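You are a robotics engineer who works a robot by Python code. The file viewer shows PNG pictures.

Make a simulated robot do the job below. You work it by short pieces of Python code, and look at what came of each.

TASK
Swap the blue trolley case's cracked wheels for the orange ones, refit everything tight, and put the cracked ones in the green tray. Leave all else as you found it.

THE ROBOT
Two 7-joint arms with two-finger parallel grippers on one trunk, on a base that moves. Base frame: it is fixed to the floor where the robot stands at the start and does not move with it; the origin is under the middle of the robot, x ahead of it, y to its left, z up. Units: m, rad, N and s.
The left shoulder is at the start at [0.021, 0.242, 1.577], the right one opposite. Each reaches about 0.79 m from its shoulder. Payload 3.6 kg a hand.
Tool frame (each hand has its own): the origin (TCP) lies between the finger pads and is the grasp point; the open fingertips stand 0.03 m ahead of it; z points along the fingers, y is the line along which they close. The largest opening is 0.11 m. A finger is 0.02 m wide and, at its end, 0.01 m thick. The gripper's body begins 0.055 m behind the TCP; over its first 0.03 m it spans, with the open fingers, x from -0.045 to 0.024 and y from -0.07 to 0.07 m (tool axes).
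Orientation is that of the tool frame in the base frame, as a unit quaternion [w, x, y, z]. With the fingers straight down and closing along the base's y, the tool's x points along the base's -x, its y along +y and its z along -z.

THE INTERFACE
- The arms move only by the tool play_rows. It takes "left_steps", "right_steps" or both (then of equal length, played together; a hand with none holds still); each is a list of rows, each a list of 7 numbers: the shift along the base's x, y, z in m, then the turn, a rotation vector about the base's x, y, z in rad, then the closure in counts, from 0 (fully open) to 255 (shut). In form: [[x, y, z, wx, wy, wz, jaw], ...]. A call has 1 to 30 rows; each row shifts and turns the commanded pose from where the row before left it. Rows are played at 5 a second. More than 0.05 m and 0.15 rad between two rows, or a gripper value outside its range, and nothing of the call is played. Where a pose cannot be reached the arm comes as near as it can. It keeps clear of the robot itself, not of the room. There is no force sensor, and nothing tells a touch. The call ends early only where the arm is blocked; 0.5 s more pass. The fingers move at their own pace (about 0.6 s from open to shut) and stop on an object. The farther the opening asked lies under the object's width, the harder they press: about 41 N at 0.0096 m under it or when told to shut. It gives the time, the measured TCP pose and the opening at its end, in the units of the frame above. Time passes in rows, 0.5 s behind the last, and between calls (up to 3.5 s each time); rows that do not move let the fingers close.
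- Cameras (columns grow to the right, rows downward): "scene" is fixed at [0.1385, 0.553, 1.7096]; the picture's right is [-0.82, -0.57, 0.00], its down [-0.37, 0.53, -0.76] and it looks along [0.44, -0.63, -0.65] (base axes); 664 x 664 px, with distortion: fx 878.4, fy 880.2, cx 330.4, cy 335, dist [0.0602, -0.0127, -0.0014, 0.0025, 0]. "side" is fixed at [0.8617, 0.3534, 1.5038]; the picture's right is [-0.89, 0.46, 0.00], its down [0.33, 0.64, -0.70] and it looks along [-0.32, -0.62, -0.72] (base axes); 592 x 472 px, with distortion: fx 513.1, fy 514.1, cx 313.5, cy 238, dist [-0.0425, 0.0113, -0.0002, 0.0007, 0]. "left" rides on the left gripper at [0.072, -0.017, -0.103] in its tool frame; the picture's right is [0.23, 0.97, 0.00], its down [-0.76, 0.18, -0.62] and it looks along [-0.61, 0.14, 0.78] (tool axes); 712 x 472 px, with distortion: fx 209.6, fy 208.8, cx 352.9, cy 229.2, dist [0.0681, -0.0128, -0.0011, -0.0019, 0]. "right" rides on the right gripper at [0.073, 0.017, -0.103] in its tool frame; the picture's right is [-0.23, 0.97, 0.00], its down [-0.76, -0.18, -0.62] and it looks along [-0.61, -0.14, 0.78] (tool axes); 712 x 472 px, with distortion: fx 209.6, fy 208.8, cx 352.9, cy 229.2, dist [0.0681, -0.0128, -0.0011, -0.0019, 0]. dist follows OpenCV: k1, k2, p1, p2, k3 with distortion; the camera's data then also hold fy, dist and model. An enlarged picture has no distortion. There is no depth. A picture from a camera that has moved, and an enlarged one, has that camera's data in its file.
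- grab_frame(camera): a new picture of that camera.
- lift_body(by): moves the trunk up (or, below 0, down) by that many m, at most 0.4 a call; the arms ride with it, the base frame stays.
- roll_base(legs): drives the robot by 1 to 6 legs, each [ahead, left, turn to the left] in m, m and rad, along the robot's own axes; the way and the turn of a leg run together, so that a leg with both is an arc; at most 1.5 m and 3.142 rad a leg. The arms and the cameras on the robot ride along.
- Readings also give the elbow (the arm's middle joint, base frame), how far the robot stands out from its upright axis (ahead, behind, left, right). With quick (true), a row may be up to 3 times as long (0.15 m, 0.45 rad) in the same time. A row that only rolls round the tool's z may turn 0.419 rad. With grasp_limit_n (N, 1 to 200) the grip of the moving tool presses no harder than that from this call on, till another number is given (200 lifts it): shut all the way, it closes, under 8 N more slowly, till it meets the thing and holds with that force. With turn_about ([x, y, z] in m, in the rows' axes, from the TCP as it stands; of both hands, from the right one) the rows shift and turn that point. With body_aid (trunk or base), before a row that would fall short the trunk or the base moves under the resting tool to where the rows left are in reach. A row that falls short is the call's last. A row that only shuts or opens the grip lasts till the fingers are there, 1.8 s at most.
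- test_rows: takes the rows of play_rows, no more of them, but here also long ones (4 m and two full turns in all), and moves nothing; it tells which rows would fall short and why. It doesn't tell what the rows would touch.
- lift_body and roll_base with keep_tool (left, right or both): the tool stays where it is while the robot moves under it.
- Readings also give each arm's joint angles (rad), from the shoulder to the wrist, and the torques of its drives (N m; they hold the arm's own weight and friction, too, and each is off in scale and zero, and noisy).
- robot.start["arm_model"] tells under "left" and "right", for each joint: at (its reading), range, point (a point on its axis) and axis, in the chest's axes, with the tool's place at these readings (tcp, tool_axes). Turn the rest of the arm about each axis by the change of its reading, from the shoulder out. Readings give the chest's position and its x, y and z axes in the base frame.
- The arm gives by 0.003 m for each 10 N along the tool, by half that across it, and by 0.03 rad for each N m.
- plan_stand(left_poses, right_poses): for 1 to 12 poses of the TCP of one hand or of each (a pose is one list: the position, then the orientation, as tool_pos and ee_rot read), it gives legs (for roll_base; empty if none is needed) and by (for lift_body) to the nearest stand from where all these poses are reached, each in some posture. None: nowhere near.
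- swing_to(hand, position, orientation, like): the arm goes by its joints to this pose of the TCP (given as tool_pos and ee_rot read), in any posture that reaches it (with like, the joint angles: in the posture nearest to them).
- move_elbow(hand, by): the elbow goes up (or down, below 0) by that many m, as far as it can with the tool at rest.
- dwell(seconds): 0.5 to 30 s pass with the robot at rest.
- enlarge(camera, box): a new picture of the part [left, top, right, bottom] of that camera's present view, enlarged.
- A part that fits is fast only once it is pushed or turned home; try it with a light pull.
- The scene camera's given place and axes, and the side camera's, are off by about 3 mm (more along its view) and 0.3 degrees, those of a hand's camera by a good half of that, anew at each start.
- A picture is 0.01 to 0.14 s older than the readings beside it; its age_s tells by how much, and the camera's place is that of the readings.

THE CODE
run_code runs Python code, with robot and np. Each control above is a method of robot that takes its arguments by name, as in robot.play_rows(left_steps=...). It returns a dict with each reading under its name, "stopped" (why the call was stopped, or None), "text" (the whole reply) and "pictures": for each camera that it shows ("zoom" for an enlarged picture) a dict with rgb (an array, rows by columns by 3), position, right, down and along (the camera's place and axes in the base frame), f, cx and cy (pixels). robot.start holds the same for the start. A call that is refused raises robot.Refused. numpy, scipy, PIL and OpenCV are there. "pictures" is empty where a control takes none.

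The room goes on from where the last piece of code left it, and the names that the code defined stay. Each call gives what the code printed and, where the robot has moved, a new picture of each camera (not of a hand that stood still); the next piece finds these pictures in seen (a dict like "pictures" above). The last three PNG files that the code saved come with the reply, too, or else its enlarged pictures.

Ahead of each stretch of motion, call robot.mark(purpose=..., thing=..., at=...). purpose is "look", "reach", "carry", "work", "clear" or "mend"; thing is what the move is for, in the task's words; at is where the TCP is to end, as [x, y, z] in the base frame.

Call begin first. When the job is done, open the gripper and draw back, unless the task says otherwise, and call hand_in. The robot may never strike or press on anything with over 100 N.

Request:
begin()

```text
The code runs in /workdir/runs/start0.
time_s: 0.0
left_tool_pos: [0.3484, 0.0262, 1.0431]
left_ee_rot: [0.0, 0.0, 1.0, 0.001]
left_opening: 0.1102
left_joint angles: [0.241, -0.094, -0.639, 1.255, 0.639, -1.819, 1.208]
left_joint torques: [8.45, -6.31, 0.19, 5.18, -0.04, -0.04, -0.23]
left_elbow: [0.1152, 0.1941, 1.2806]
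right_tool_pos: [0.4, -0.2562, 1.0803]
right_ee_rot: [0.0, -0.001, 1.0, 0.001]
right_opening: 0.1099
right_joint angles: [0.62, 0.677, -1.136, 1.456, 1.328, -1.517, 1.161]
right_joint torques: [12.02, 4.3, 4.65, 4.11, 0.01, -0.09, -0.13]
right_elbow: [0.1821, -0.418, 1.3701]
trunk travel left (down, up): [-0.69, 0.073]
robot x, y, heading: [-0.002, 0.0007, 0.002]
stands out: [0.456, 0.294, 0.3, 0.493]
chest position: [0.0012, -0.001, 1.5756]
chest axes: [[1.0, 0.0, -0.0017], [0.0, 1.0, 0.0001], [0.0017, -0.0001, 1.0]]
at 0 s; pictures: scene, right, left, side
```

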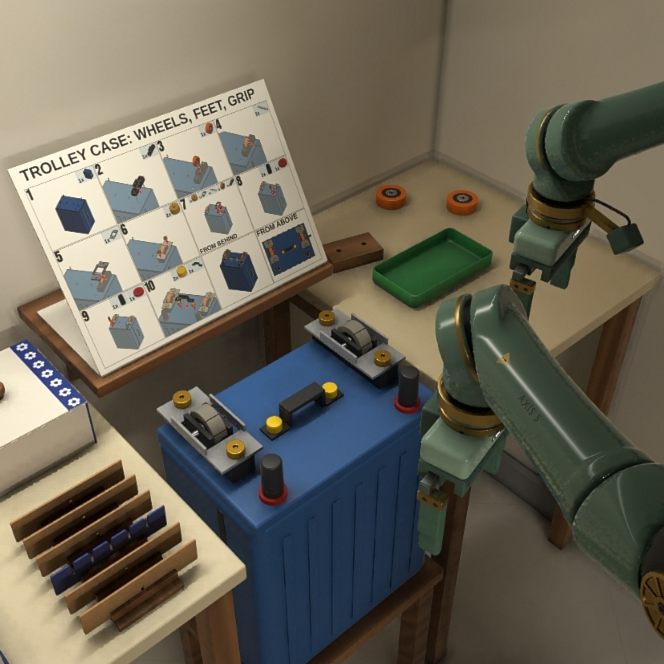

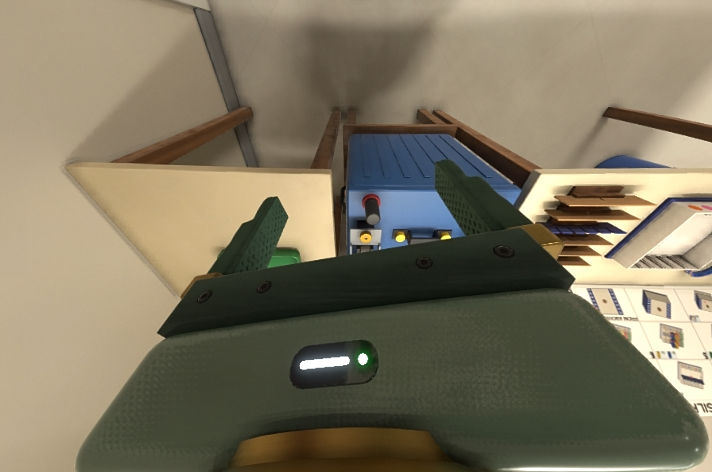

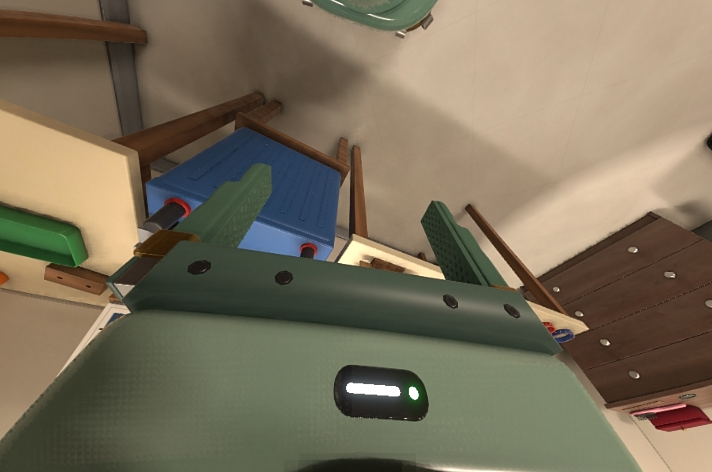

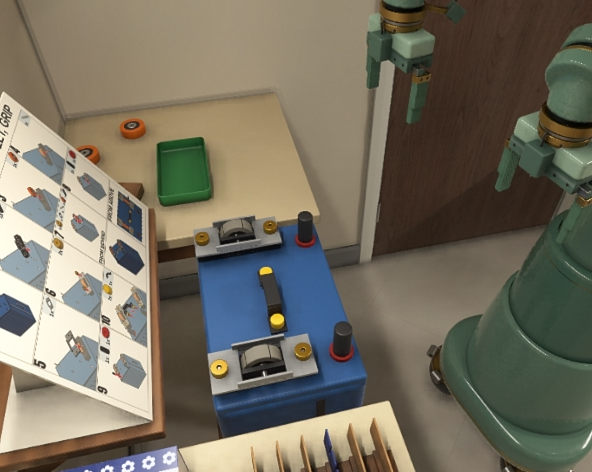

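```python
from PIL import Image
import cv2
def zoom(cam, box, name=None):
    r = robot.enlarge(camera=cam, box=box)
    p = r['pictures']['zoom']
    if name: Image.fromarray(p['rgb']).save(name)
    return p
p=zoom('scene',[0,70,340,410],'a.png'); print(p['rgb'].shape, {k:v for k,v in p.items() if k!='rgb'})
p=zoom('scene',[15,140,165,290],'b.png')
p=zoom('scene',[150,85,300,235],'c.png')
print(robot.start.keys())
```

```text
(664, 664, 3) {'position': array([0.1385, 0.553 , 1.7096]), 'right': array([-0.8207, -0.5713,  0.    ]), 'down': array([-0.3685,  0.5294, -0.7642]), 'along': array([ 0.4366, -0.6272, -0.645 ]), 'f': 1724.7, 'cx': 645.1, 'cy': 516.4, 'age_s': 0.058}
dict_keys(['stopped', 'text', 'time_s', 'left_tool_pos', 'left_ee_rot', 'left_opening', 'left_joint angles', 'left_joint torques', 'left_elbow', 'right_tool_pos', 'right_ee_rot', 'right_opening', 'right_joint angles', 'right_joint torques', 'right_elbow', 'trunk travel left (down, up)', 'robot x, y, heading', 'stands out', 'chest position', 'chest axes', 'pictures', 'arm_model'])
at 0 s; pictures: a.png, b.png, c.png
```

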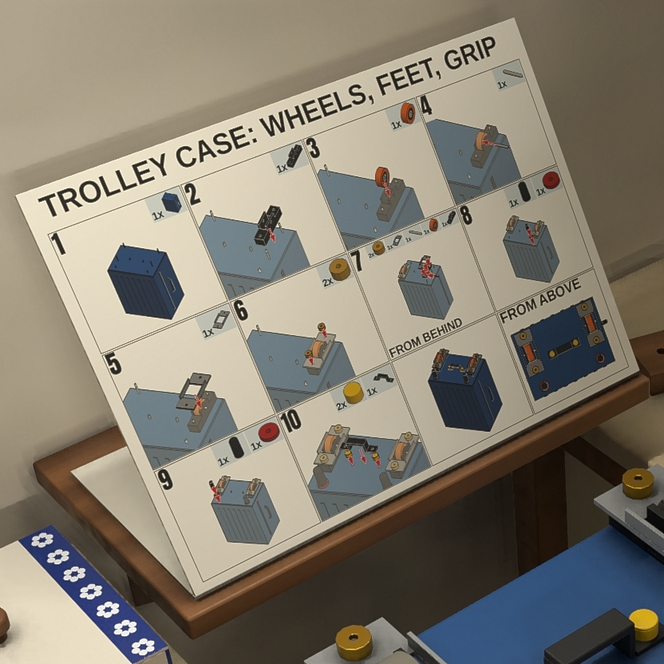

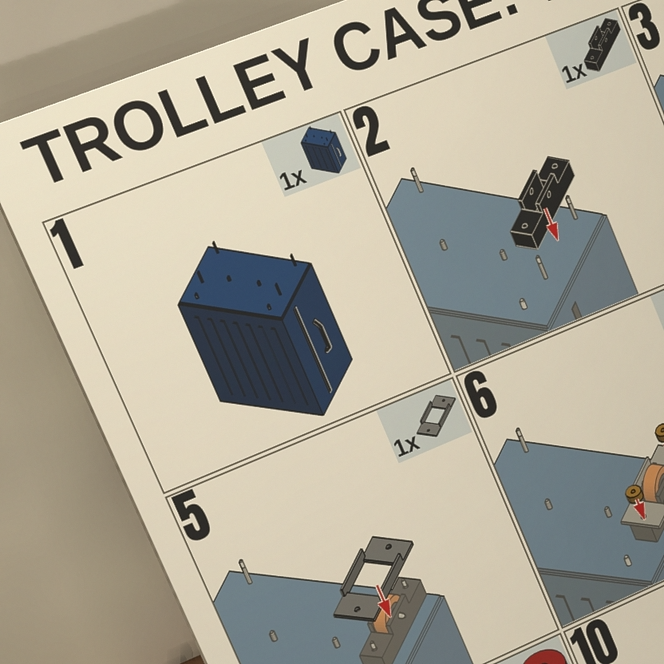

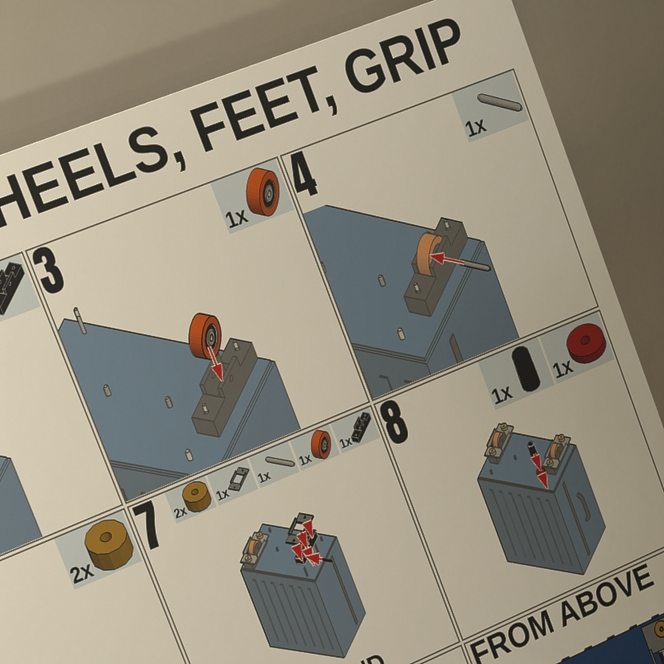

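```python
p=zoom('scene',[100,140,170,210],'a.png')
p=zoom('scene',[165,130,235,200],'b.png')
p=zoom('scene',[215,100,285,170],'c.png')
```

```text
at 0 s; pictures: a.png, b.png, c.png
```

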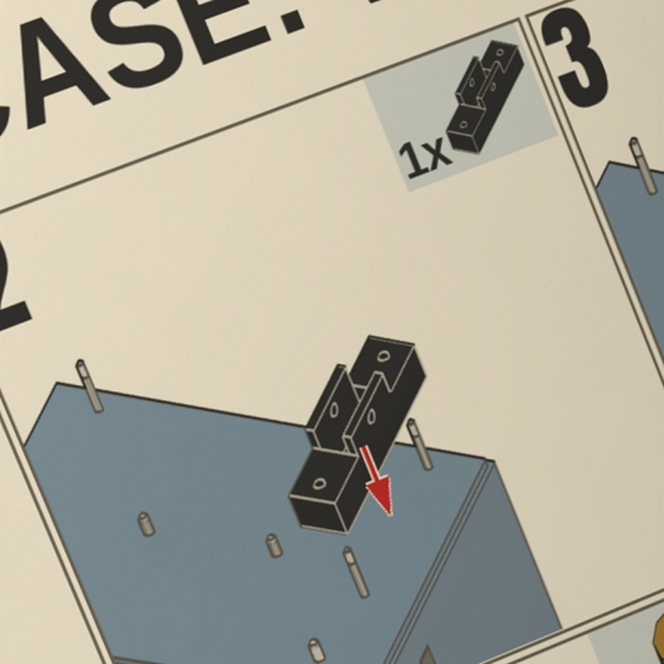

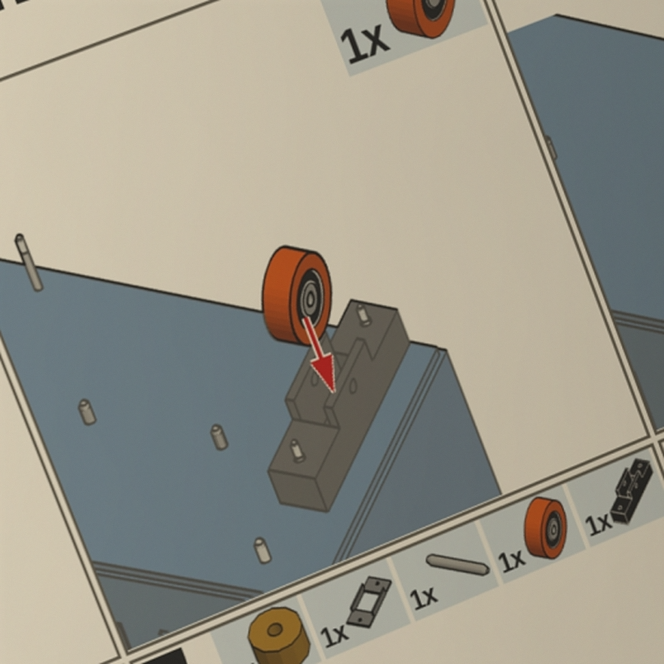

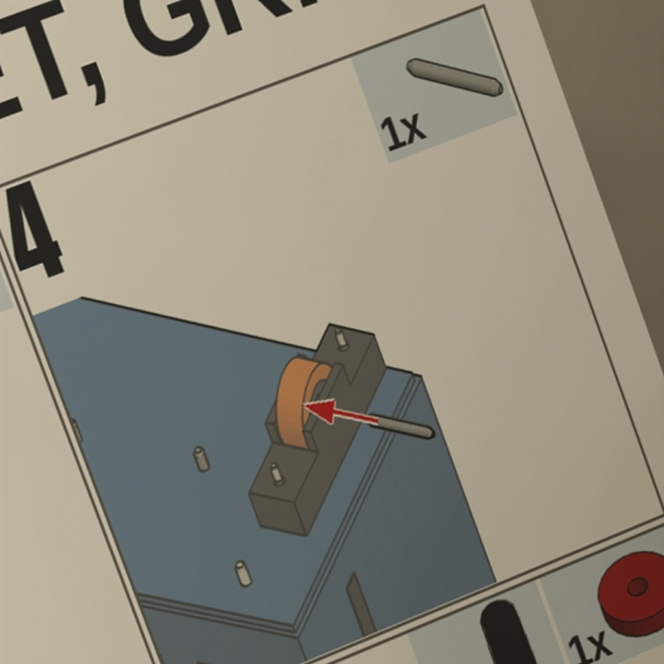

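```python
p=zoom('scene',[55,225,135,305],'a.png')
p=zoom('scene',[120,200,200,280],'b.png')
p=zoom('scene',[245,205,325,285],'c.png')
```

```text
at 0 s; pictures: a.png, b.png, c.png
```

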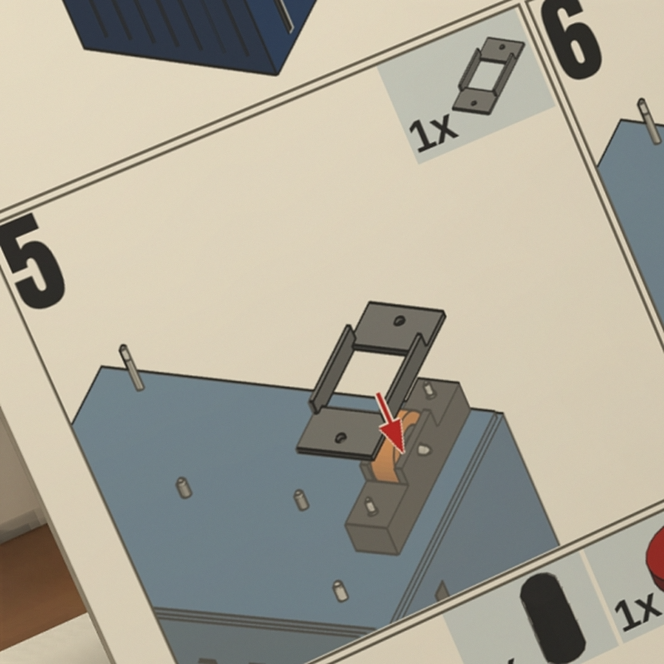

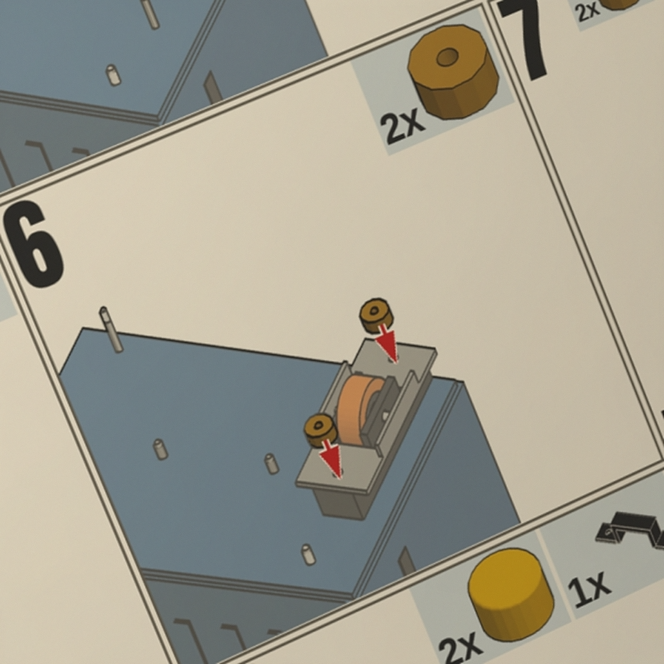

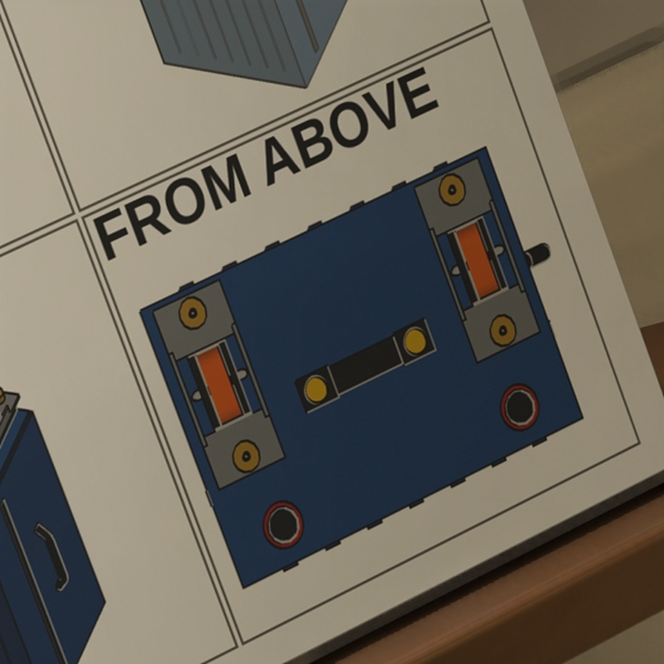

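```python
p=zoom('scene',[150,375,270,495],'a.png')
p=zoom('scene',[295,290,415,410],'b.png')
p=zoom('side',[200,315,330,415],'c.png')
```

```text
at 0 s; pictures: a.png, b.png, c.png
```

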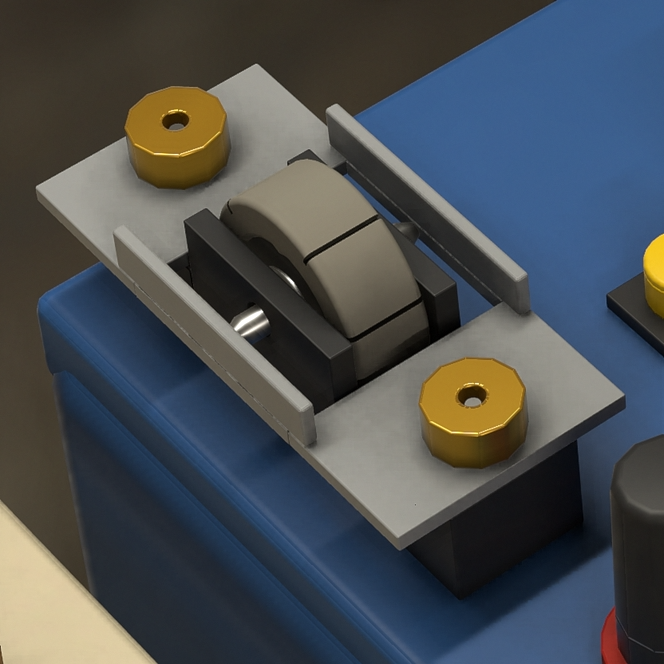

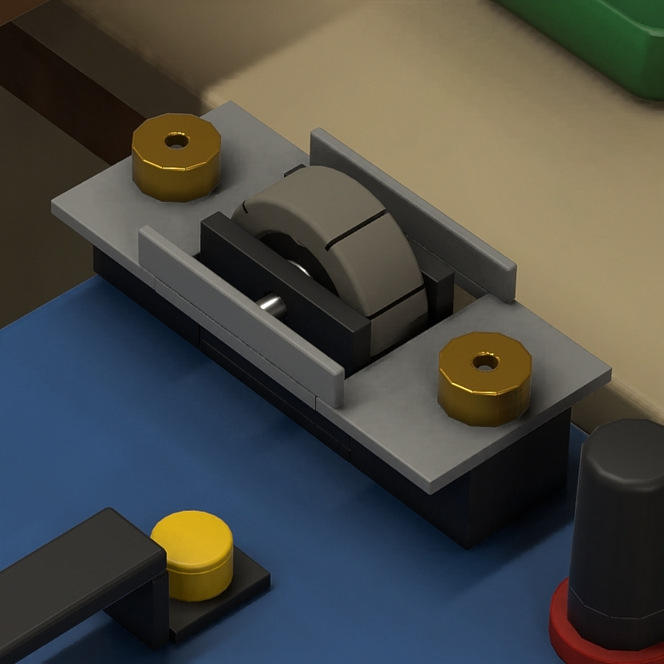

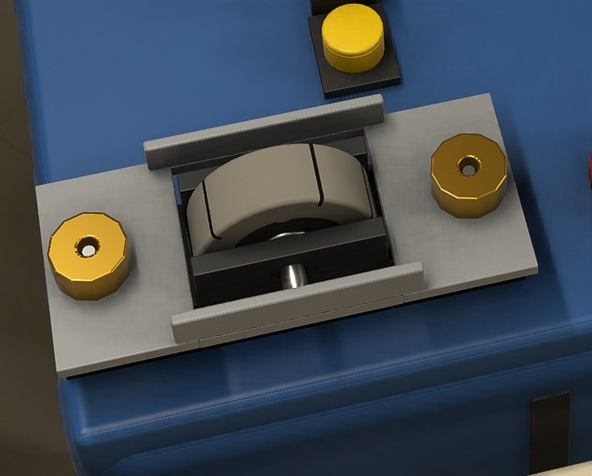

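```python
p=zoom('scene',[175,175,255,255],'a.png')
p=zoom('scene',[135,255,225,345],'b.png')
p=zoom('scene',[70,280,160,370],'c.png')
```

```text
at 0 s; pictures: a.png, b.png, c.png
```

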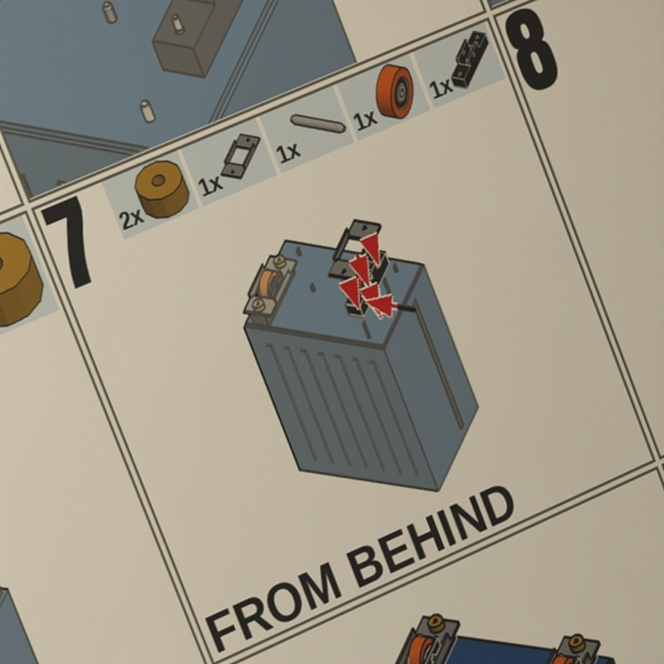

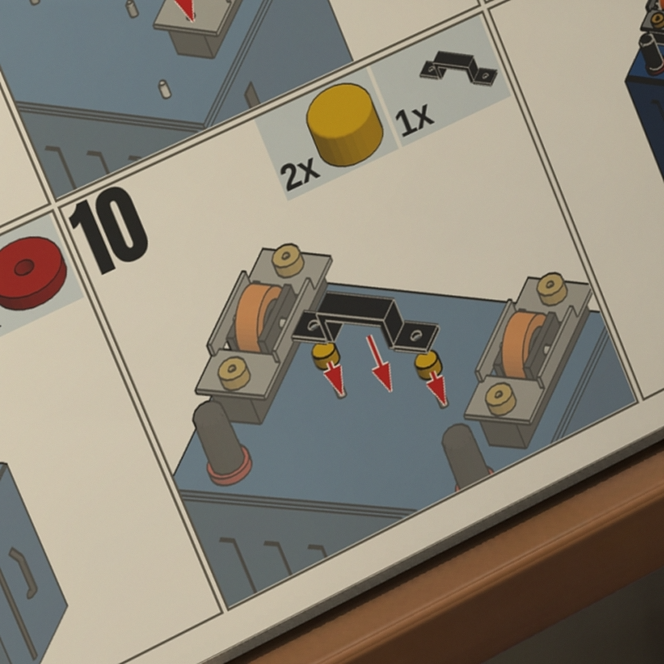

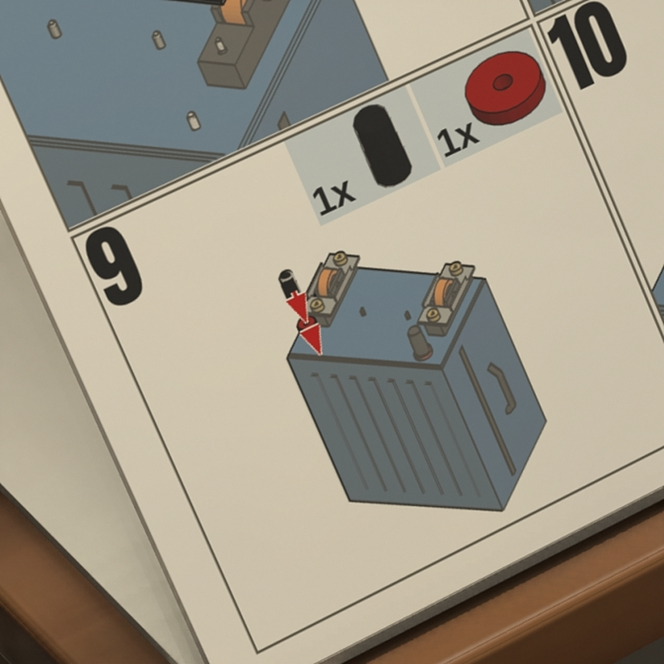

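```python
p=zoom('scene',[360,160,510,310],'a.png')
p=zoom('side',[60,100,230,235],'b.png')
p=zoom('side',[185,190,305,285],'c.png')
```

```text
at 0 s; pictures: a.png, b.png, c.png
```

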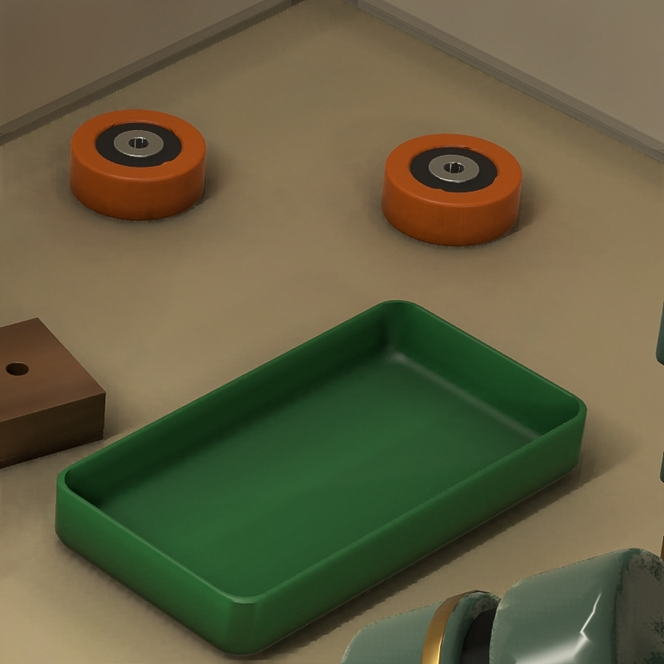

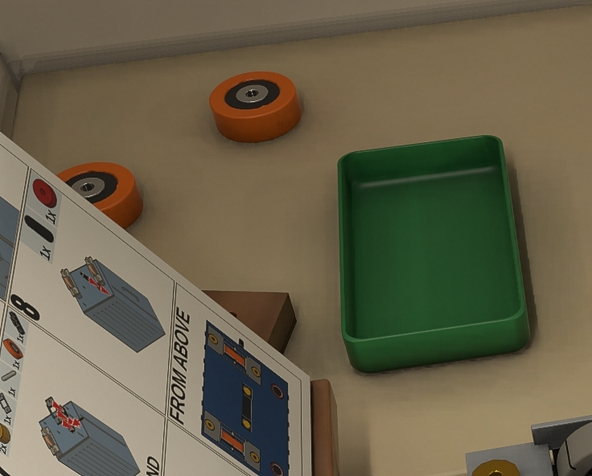

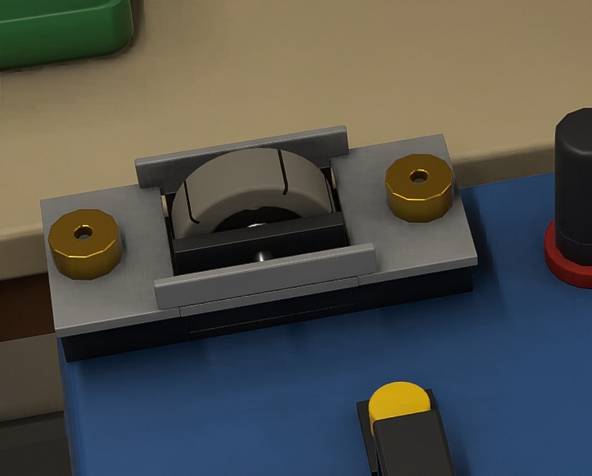

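```python
Z={}
def zoom(cam, box, name=None, key=None):
    r = robot.enlarge(camera=cam, box=box)
    p = r['pictures']['zoom']
    if name: Image.fromarray(p['rgb']).save(name)
    if key: Z[key]=p
    return p
def ray(p,u,v):
    if 'dist' in p and p.get('dist') is not None and np.any(np.array(p['dist'])!=0):
        K=np.array([[p['f'],0,p['cx']],[0,p.get('fy',p['f']),p['cy']],[0,0,1.]])
        x,y=cv2.undistortPointsIter(np.array([[[u,v]]],float),K,np.array(p['dist'],float),None,None,(cv2.TERM_CRITERIA_COUNT|cv2.TERM_CRITERIA_EPS,100,1e-9))[0,0]
    else:
        x=(u-p['cx'])/p['f']; y=(v-p['cy'])/p.get('fy',p['f'])
    d=np.array(p['along'])+x*np.array(p['right'])+y*np.array(p['down'])
    return np.array(p['position'],float), d/np.linalg.norm(d)
def proj(p,X):
    X=np.atleast_2d(X)-np.array(p['position'])
    c=np.stack([X@np.array(p['right']),X@np.array(p['down']),X@np.array(p['along'])],1)
    x=c[:,0]/c[:,2]; y=c[:,1]/c[:,2]
    if p.get('dist') is not None:
        k1,k2,p1,p2,k3=p['dist']; r2=x*x+y*y; rad=1+k1*r2+k2*r2**2+k3*r2**3
        x,y=x*rad+2*p1*x*y+p2*(r2+2*x*x), y*rad+p1*(r2+2*y*y)+2*p2*x*y
    return np.stack([p['f']*x+p['cx'],p.get('fy',p['f'])*y+p['cy']],1)
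def tri(*obs):
    A=np.zeros((3,3));b=np.zeros(3);R=[]
    for p,u,v in obs:
        o,d=ray(p,u,v);M=np.eye(3)-np.outer(d,d);A+=M;b+=M@o;R.append((o,M))
    X=np.linalg.solve(A,b)
    return X,[round(float(np.linalg.norm(M@(X-o)))*1000,2) for o,M in R]
def onz(p,u,v,z):
    o,d=ray(p,u,v);return o+d*(z-o[2])/d[2]
np.set_printoptions(precision=4,suppress=True,linewidth=160)
zoom('scene',[300,210,400,310],'a.png','blk')
zoom('scene',[150,375,270,495],None,'scL')
zoom('scene',[295,290,415,410],None,'scR')
zoom('side',[200,315,330,415],None,'sdL')
zoom('side',[185,190,305,285],None,'sdR')
zoom('scene',[360,160,510,310],None,'scT')
zoom('side',[60,100,230,235],None,'sdT')
print({k:v for k,v in robot.start['pictures']['right'].items() if k!='rgb'})
for n,a,b in [('L far nut',(176,119),(88,246)),('L near nut',(473,394),(468,164)),('L plate c1',(37,187),(57,374)),('L plate c2',(257,64),(35,186)),('L c3',(625,400),(489,94)),('L c4',(398,541),(538,268))]:
    print(n,tri((Z['scL'],*a),(Z['sdL'],*b)))
for n,a,b in [('R far nut',(177,139),(84,232)),('R near nut',(485,360),(419,176)),('R plate c1',(52,201),(55,329)),('R plate c2',(232,101),(40,200)),('R c3',(611,370),(443,135)),('R c4',(429,483),(478,258))]:
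    print(n,tri((Z['scR'],*a),(Z['sdR'],*b)))
for n,a,b in [('wheel1',(138,142),(88,187)),('wheel2',(453,167),(252,92))]:
    print(n,tri((Z['scT'],*a),(Z['sdT'],*b)))
print(robot.start['arm_model'])
```

```text
{'position': array([ 0.3267, -0.2398,  1.1841]), 'right': array([ 0.227 ,  0.9739, -0.0015]), 'down': array([ 0.7615, -0.1766,  0.6236]), 'along': array([ 0.6071, -0.1427, -0.7817]), 'f': 209.6, 'cx': 352.9, 'cy': 229.2, 'fy': 208.8, 'dist': array([ 0.0681, -0.0128, -0.0011, -0.0019,  0.    ]), 'model': 'radial', 'age_s': 0.045}
L far nut (array([ 0.8077, -0.0451,  0.858 ]), [3.29, 3.29])
L near nut (array([ 0.6886, -0.0172,  0.8565]), [2.88, 2.88])
L plate c1 (array([ 0.8301, -0.0161,  0.8449]), [3.5, 3.5])
L plate c2 (array([ 0.8145, -0.0815,  0.8451]), [3.09, 3.09])
L c3 (array([ 0.6664, -0.0461,  0.8426]), [2.72, 2.72])
L c4 (array([0.6822, 0.0194, 0.8431]), [2.95, 2.95])
R far nut (array([ 0.7448, -0.306 ,  0.8577]), [3.82, 3.82])
R near nut (array([ 0.6255, -0.2774,  0.8569]), [3.62, 3.62])
R plate c1 (array([ 0.7672, -0.2775,  0.8445]), [3.5, 3.5])
R plate c2 (array([ 0.7515, -0.3431,  0.8441]), [3.68, 3.68])
R c3 (array([ 0.6034, -0.3065,  0.8435]), [3.49, 3.49])
R c4 (array([ 0.6192, -0.2408,  0.844 ]), [3.62, 3.62])
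wheel1 (array([ 0.8896, -0.73  ,  0.8149]), [4.6, 4.6])
wheel2 (array([ 0.7668, -0.7914,  0.8148]), [4.07, 4.07])
{'left': {'at': [0.24103, -0.09495, -0.63949, 1.25524, 0.63862, -1.81776, 1.20864], 'range': [[-1.15192, 2.96706], [-0.40143, 2.56563], [-2.56563, 2.56563], [0.03491, 2.51327], [-2.86234, 2.86234], [-2.86234, 2.86234], [-3.00197, 3.00197]], 'point': [[0.0195, 0.1739, 0.0002], [0.0195, 0.2419, 0.0002], [0.0418, 0.233, -0.0903], [0.1161, 0.195, -0.2942], [0.1896, 0.143, -0.3292], [0.3466, 0.0266, -0.342], [0.3467, 0.0266, -0.397]], 'axis': [[0.0, -1.0, 0.0001], [0.971, 0.0, 0.239], [-0.2379, 0.0949, 0.9666], [-0.5977, -0.7988, -0.0687], [-0.8017, 0.5942, 0.0654], [-0.8106, -0.3068, 0.4988], [-0.0017, 0.0001, 1.0]], 'slides': [False, False, False, False, False, False, False], 'tcp': [0.3469, 0.0266, -0.532], 'tool_axes': [[-1.0, 0.0, -0.0017], [0.0, 1.0, -0.0001], [0.0017, -0.0001, -1.0]]}, 'right': {'at': [0.62046, 0.67649, -1.13638, 1.45491, 1.32732, -1.51739, 1.16099], 'range': [[-1.15192, 2.96706], [-0.40143, 2.56563], [-2.56563, 2.56563], [0.03491, 2.51327], [-2.86234, 2.86234], [-2.86234, 2.86234], [-3.00197, 3.00197]], 'point': [[0.0195, -0.1735, 0.0003], [0.0195, -0.2415, 0.0003], [0.062, -0.3001, -0.0591], [0.1806, -0.4162, -0.2039], [0.2579, -0.3787, -0.2482], [0.399, -0.2553, -0.3049], [0.3991, -0.2553, -0.3599]], 'axis': [[0.0, -1.0, 0.0001], [-0.8135, -0.0001, -0.5816], [0.4535, -0.6262, -0.6342], [0.5847, -0.328, 0.742], [0.7206, 0.6302, -0.2892], [0.7957, -0.3447, -0.4981], [0.0022, -0.001, -1.0]], 'slides': [False, False, False, False, False, False, False], 'tcp': [0.3994, -0.2555, -0.4949], 'tool_axes': [[-1.0, -0.001, -0.0022], [-0.001, 1.0, -0.001], [0.0022, -0.001, -1.0]]}}
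at 0 s; pictures: a.png
```

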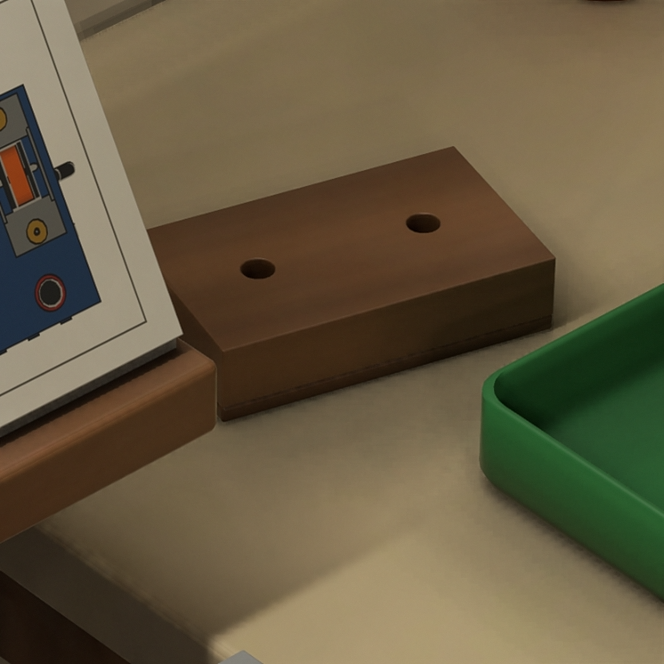

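```python
zoom('scene',[395,470,495,570],'a.png','scFL')
zoom('side',[350,50,450,130],'b.png','sdFR')
zoom('side',[480,150,592,250],'c.png','sdFL')
```

```text
at 0 s; pictures: a.png, b.png, c.png
```

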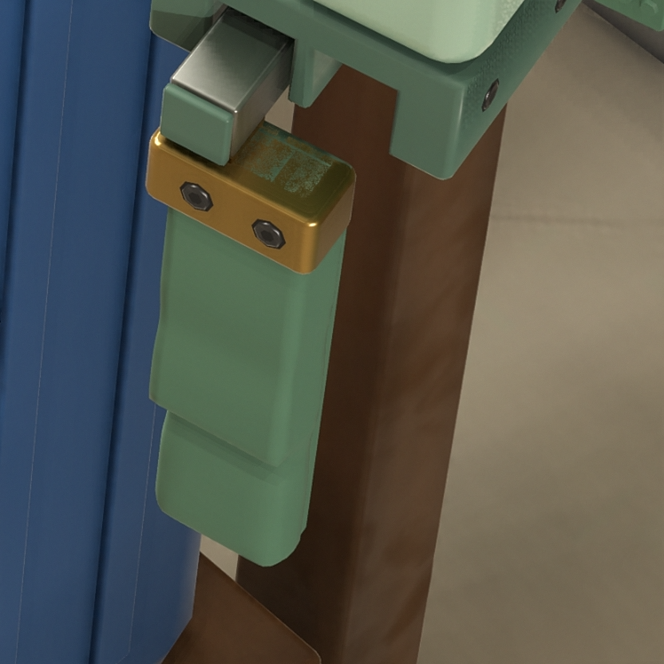

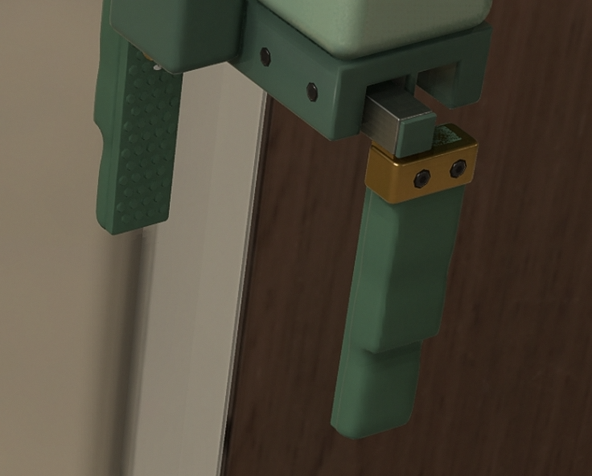

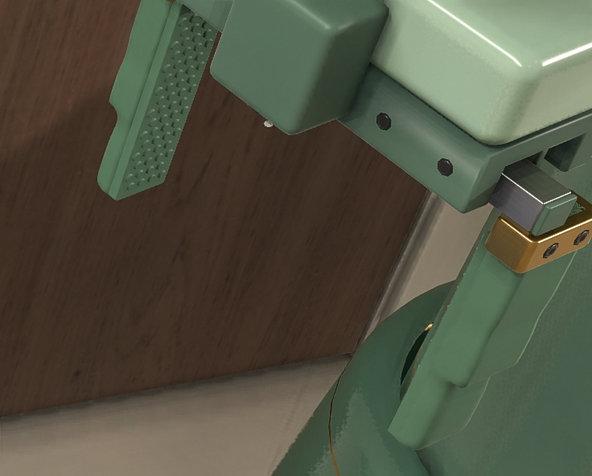

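```python
zoom('scene',[480,240,580,340],'a.png','scFR')
zoom('right',[190,120,550,310],'b.png','rF')
zoom('left',[170,130,530,320],'c.png','lF')
```

```text
at 0 s; pictures: a.png, b.png, c.png
```

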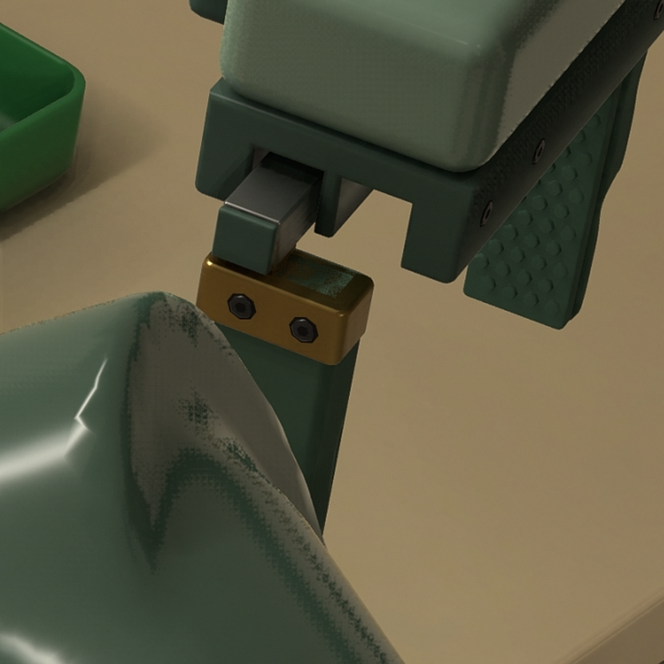

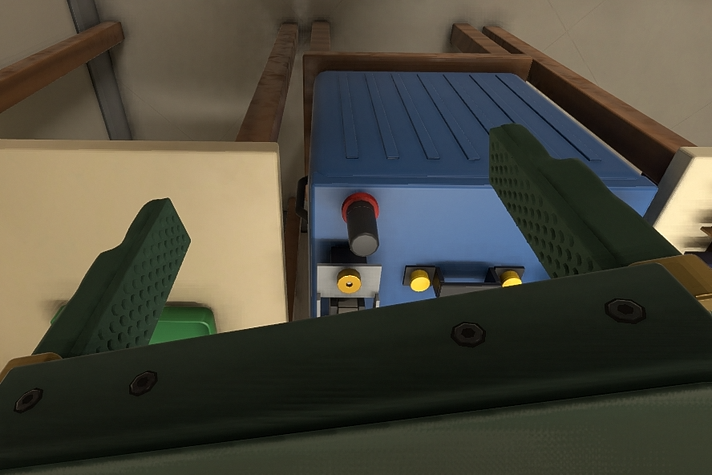

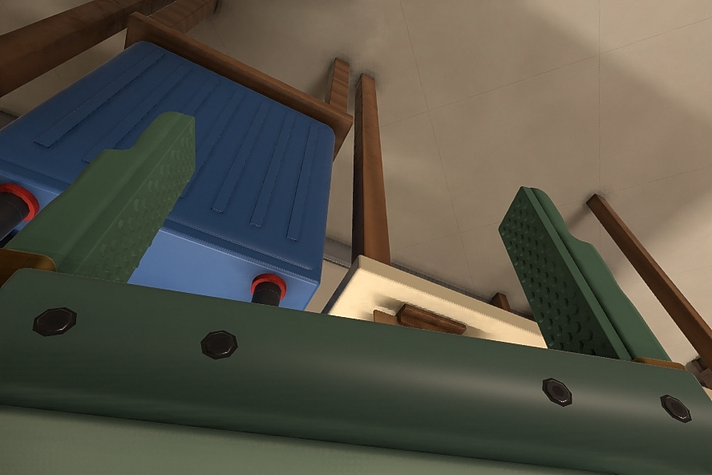

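```python
from scipy.spatial.transform import Rotation as Rot
def q2R(q): return Rot.from_quat([q[1],q[2],q[3],q[0]]).as_matrix()
def R2q(R):
    q=Rot.from_matrix(R).as_quat(); return [float(q[3]),float(q[0]),float(q[1]),float(q[2])]
S=robot.start
def tool(r,h): return np.array(r[h+'_tool_pos']),q2R(r[h+'_ee_rot'])
def tips(r,h):
    p,R=tool(r,h);o=r[h+'_opening']/2
    return np.array([p+R@np.array([x,y,0.03]) for y in(-o,o) for x in(-.01,.01)])
for k,h in [('scFL','left'),('scFR','right'),('sdFR','right'),('sdFL','left'),('rF','right'),('lF','left')]:
    print(k,proj(Z[k],tips(S,h)).round(1).tolist())
sc=S['pictures']['scene'];sd=S['pictures']['side']
print('R table',[onz(sd,*a,0.795) for a in[(276,93),(320,214),(65,122),(157,240)]], onz(sc,663,272,.795))
print('L table corner',tri((sc,245,570),(sd,388,402)))
print('tray',tri((Z['scT'],245,603),(Z['sdT'],527,312)),tri((Z['scT'],60,478),(Z['sdT'],346,340)),tri((Z['scT'],397,301),(Z['sdT'],340,156)),tri((Z['scT'],586,408),(Z['sdT'],499,138)))
print('feet',tri((sc,272,461),(sd,343,327)),tri((sc,408,371),(sd,305,215)))
print('caps',tri((sc,274,423),(sd,277,319)),tri((sc,330,387),(sd,265,271)))
print('case corners',tri((sc,257,530),(sd,365,378)),tri((sc,158,430),(sd,214,409)))
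print('sheet',tri((sc,263,79),(sd,4,91)),tri((sc,327,261),(sd,149,207)),tri((sc,101,375),(sd,153,421)))
print('block',[onz(Z['blk'],*a,0.82) for a in[(423,223),(258,268),(555,259),(454,147),(225,350)]])
```

```text
scFL [[549.1, 27.6], [665.1, 84.4], [191.4, 508.2], [313.3, 574.8]]
scFR [[469.1, 340.7], [570.4, 378.4], [207.3, 656.2], [313.4, 699.2]]
sdFR [[111.5, 240.8], [169.2, 224.7], [326.5, 425.7], [387.3, 406.8]]
sdFL [[112.6, 205.9], [161.9, 186.7], [380.3, 432.7], [432.1, 409.4]]
rF [[191.5, 245.9], [168.3, 201.5], [486.2, 187.7], [486.3, 133.1]]
lF [[198.3, 170.5], [198.4, 116.1], [494.1, 229.8], [517.8, 185.6]]
R table [array([ 0.3844, -0.7868,  0.795 ]), array([ 0.5011, -0.3145,  0.795 ]), array([ 0.9118, -0.9084,  0.795 ]), array([ 0.8147, -0.3946,  0.795 ])] [ 0.379  -0.8064  0.795 ]
L table corner (array([0.596 , 0.0833, 0.7813]), [1.59, 1.59])
tray (array([ 0.6776, -0.4624,  0.8245]), [3.54, 3.54]) (array([ 0.7802, -0.4957,  0.8184]), [4.21, 4.21]) (array([ 0.7332, -0.6801,  0.8189]), [3.57, 3.57]) (array([ 0.6324, -0.6499,  0.8212]), [4.87, 4.87])
feet (array([ 0.6239, -0.0132,  0.8737]), [2.35, 2.35]) (array([ 0.5672, -0.2504,  0.8775]), [2.67, 2.67])
caps (array([ 0.6923, -0.1029,  0.8256]), [2.29, 2.29]) (array([ 0.6688, -0.2052,  0.8263]), [3.16, 3.16])
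case corners (array([0.6119, 0.0394, 0.7994]), [3.05, 3.05]) (array([ 0.8338, -0.0161,  0.8022]), [2.09, 2.09])
sheet (array([ 0.956 , -0.4399,  1.1338]), [3.59, 3.59]) (array([ 0.8107, -0.4011,  0.8778]), [3.08, 3.08]) (array([0.9118, 0.0023, 0.8789]), [3.73, 3.73])
block [array([ 0.8362, -0.5536,  0.82  ]), array([ 0.8607, -0.5108,  0.82  ]), array([ 0.798 , -0.5596,  0.82  ]), array([ 0.8494, -0.5893,  0.82  ]), array([ 0.8466, -0.4749,  0.82  ])]
at 0 s; pictures: none, as the robot has not moved
```

```python
from scipy.optimize import least_squares
CAMS=['scene','side','left','right']
CORR={c:np.zeros(6) for c in CAMS}
def meta(p): return {k:(np.array(v) if isinstance(v,(list,np.ndarray)) else v) for k,v in p.items() if k!='rgb'}
def fix(p,cam,c=None):
    c=CORR[cam] if c is None else c
    M=np.stack([p['right'],p['down'],p['along']],1).astype(float)
    U,_,Vt=np.linalg.svd(M);M=U@Vt
    M2=M@Rot.from_rotvec(c[3:]).as_matrix()
    q=dict(p);q['position']=np.array(p['position'])+M@c[:3];q['right'],q['down'],q['along']=M2.T
    return q
OBS=[]  # cam, meta, u, v, name or xyz, sigma px
def ob(cam,p,u,v,pt,s=1.5): OBS.append((cam,meta(p),u,v,pt,s))
for n,a,b in [('Lfar',(176,119),(88,246)),('Lnear',(473,394),(468,164)),('Lc1',(37,187),(57,374)),('Lc2',(257,64),(35,186)),('Lc3',(625,400),(489,94)),('Lc4',(398,541),(538,268))]:
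    ob('scene',Z['scL'],*a,n);ob('side',Z['sdL'],*b,n)
for n,a,b in [('Rfar',(177,139),(84,232)),('Rnear',(485,360),(419,176)),('Rc1',(52,201),(55,329)),('Rc2',(232,101),(40,200)),('Rc3',(611,370),(443,135)),('Rc4',(429,483),(478,258))]:
    ob('scene',Z['scR'],*a,n);ob('side',Z['sdR'],*b,n)
for n,a,b in [('w1',(138,142),(88,187)),('w2',(453,167),(252,92))]:
    ob('scene',Z['scT'],*a,n);ob('side',Z['sdT'],*b,n)
ob('right',Z['rF'],349,283,'Rnear',1)
tR=tips(S,'right');tL=tips(S,'left')
ob('scene',Z['scFR'],464,294,tR[0],4);ob('scene',Z['scFR'],565,330,tR[1],4)
ob('side',Z['sdFR'],113,235,tR[0],3);ob('side',Z['sdFR'],168,219,tR[1],3)
ob('side',Z['sdFL'],116,200,tL[0],3);ob('side',Z['sdFL'],163,182,tL[1],3)
ob('right',Z['rF'],191,241,tR[0],2);ob('right',Z['rF'],169,198,tR[1],2);ob('right',Z['rF'],490,181,tR[2],2);ob('right',Z['rF'],489,129,tR[3],2)
ob('left',Z['lF'],196,169,tL[0],2);ob('left',Z['lF'],195,117,tL[1],2);ob('left',Z['lF'],498,229,tL[2],2);ob('left',Z['lF'],521,187,tL[3],2)
PT={}
def BA(extra=None,verbose=True):
    names=sorted({o[4] for o in OBS if isinstance(o[4],str)})
    x0=[CORR[c] for c in CAMS]
    for n in names:
        if n not in PT:
            PT[n]=tri(*[(fix(o[1],o[0]),o[2],o[3]) for o in OBS if isinstance(o[4],str) and o[4]==n])[0]
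        x0.append(PT[n])
    x0=np.concatenate(x0)
    def f(x):
        C={c:x[6*i:6*i+6] for i,c in enumerate(CAMS)};P={n:x[24+3*i:27+3*i] for i,n in enumerate(names)}
        r=[]
        for cam,m,u,v,pt,s in OBS:
            X=P[pt] if isinstance(pt,str) else pt
            r+=list((proj(fix(m,cam,C[cam]),X)[0]-[u,v])/s)
        for c in CAMS:
            k=1 if c in('scene','side') else .55
            r+=list(C[c]/(k*np.array([.003,.003,.005,.005,.005,.005])))
        if extra: r+=list(extra(P))
        return np.array(r)
    s=least_squares(f,x0,x_scale=1e-3)
    for i,c in enumerate(CAMS): CORR[c]=s.x[6*i:6*i+6].copy()
    for i,n in enumerate(names): PT[n]=s.x[24+3*i:27+3*i].copy()
    if verbose:
        print('rms',np.sqrt(np.mean(s.fun**2)),'max',np.abs(s.fun).max(),np.abs(s.fun).argmax()//2)
        for c in CAMS: print(c,CORR[c]*1000)
        for n in names: print(n,PT[n])
    return s
def level(P):
    r=[]
    for g in (['Lfar','Lnear','Rfar','Rnear'],['Lc1','Lc2','Lc3','Lc4','Rc1','Rc2','Rc3','Rc4'],['w1','w2']):
        z=np.array([P[n][2] for n in g]);r+=list((z-z.mean())/.0004)
    return r
s=BA(level)
```

```text
rms 0.4298735410112395 max 1.3353416235425848 44
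scene [-1.4244  1.8802 -0.4319 -6.6767  2.3725 -0.6909]
side [-0.392  -0.407   1.2683 -2.3704  0.4995 -0.5491]
left [-0.1472 -0.42    2.4578 -0.0736 -0.2862  0.3719]
right [-0.5735  1.1294  0.8868 -2.825   0.6383  0.1611]
Lc1 [ 0.8301 -0.0185  0.8321]
Lc2 [ 0.8142 -0.0844  0.8321]
Lc3 [ 0.6644 -0.0474  0.832 ]
Lc4 [0.6804 0.0183 0.8321]
Lfar [ 0.8074 -0.0476  0.8456]
Lnear [ 0.6868 -0.0187  0.8455]
Rc1 [ 0.7663 -0.2816  0.8321]
Rc2 [ 0.7504 -0.3473  0.8321]
Rc3 [ 0.6011 -0.3102  0.8321]
Rc4 [ 0.617  -0.2444  0.8323]
Rfar [ 0.7437 -0.3103  0.8456]
Rnear [ 0.6233 -0.281   0.8455]
w1 [ 0.8896 -0.738   0.8007]
w2 [ 0.7657 -0.7996  0.8007]
at 0 s; pictures: none, as the robot has not moved
```

```python
def zf(cam,box,name=None,key=None):
    p=zoom(cam,box,name); q=fix(p,cam); q['raw']=meta(p); q['cam']=cam
    if key: Z[key]=q
    return q
a=zf('scene',[170,392,240,462],'a.png','a')
b=zf('side',[228,330,298,386],'b.png','b')
c=zf('scene',[318,304,388,374],'c.png','c')
ang=np.mean([np.arctan2(*(PT[s+'far']-PT[s+'near'])[[1,0]]) for s in 'LR']+[np.arctan2(*(PT['L'+s]-PT['R'+s])[[1,0]])-np.pi/2 for s in ('far','near')])
print(ang,np.degrees(ang))
U=np.array([np.cos(ang),np.sin(ang),0]);V=np.array([-np.sin(ang),np.cos(ang),0]);W=np.array([0,0,1.])
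RC=np.stack([U,V,W],1)
C={s:(PT[s+'far']+PT[s+'near'])/2*[1,1,0] for s in 'LR'}
def loc(X,s): return (np.array(X)-C[s])@RC
def wor(u,v,z,s): return C[s]+RC@np.array([u,v,z])
print(C,loc(C['L'],'R'))
```

```text
-0.23722117005046883 -13.59177185504707
{'L': array([ 0.7471, -0.0331,  0.    ]), 'R': array([ 0.6835, -0.2957,  0.    ])} [0.0001 0.2701 0.    ]
at 0 s; pictures: a.png, b.png, c.png
```

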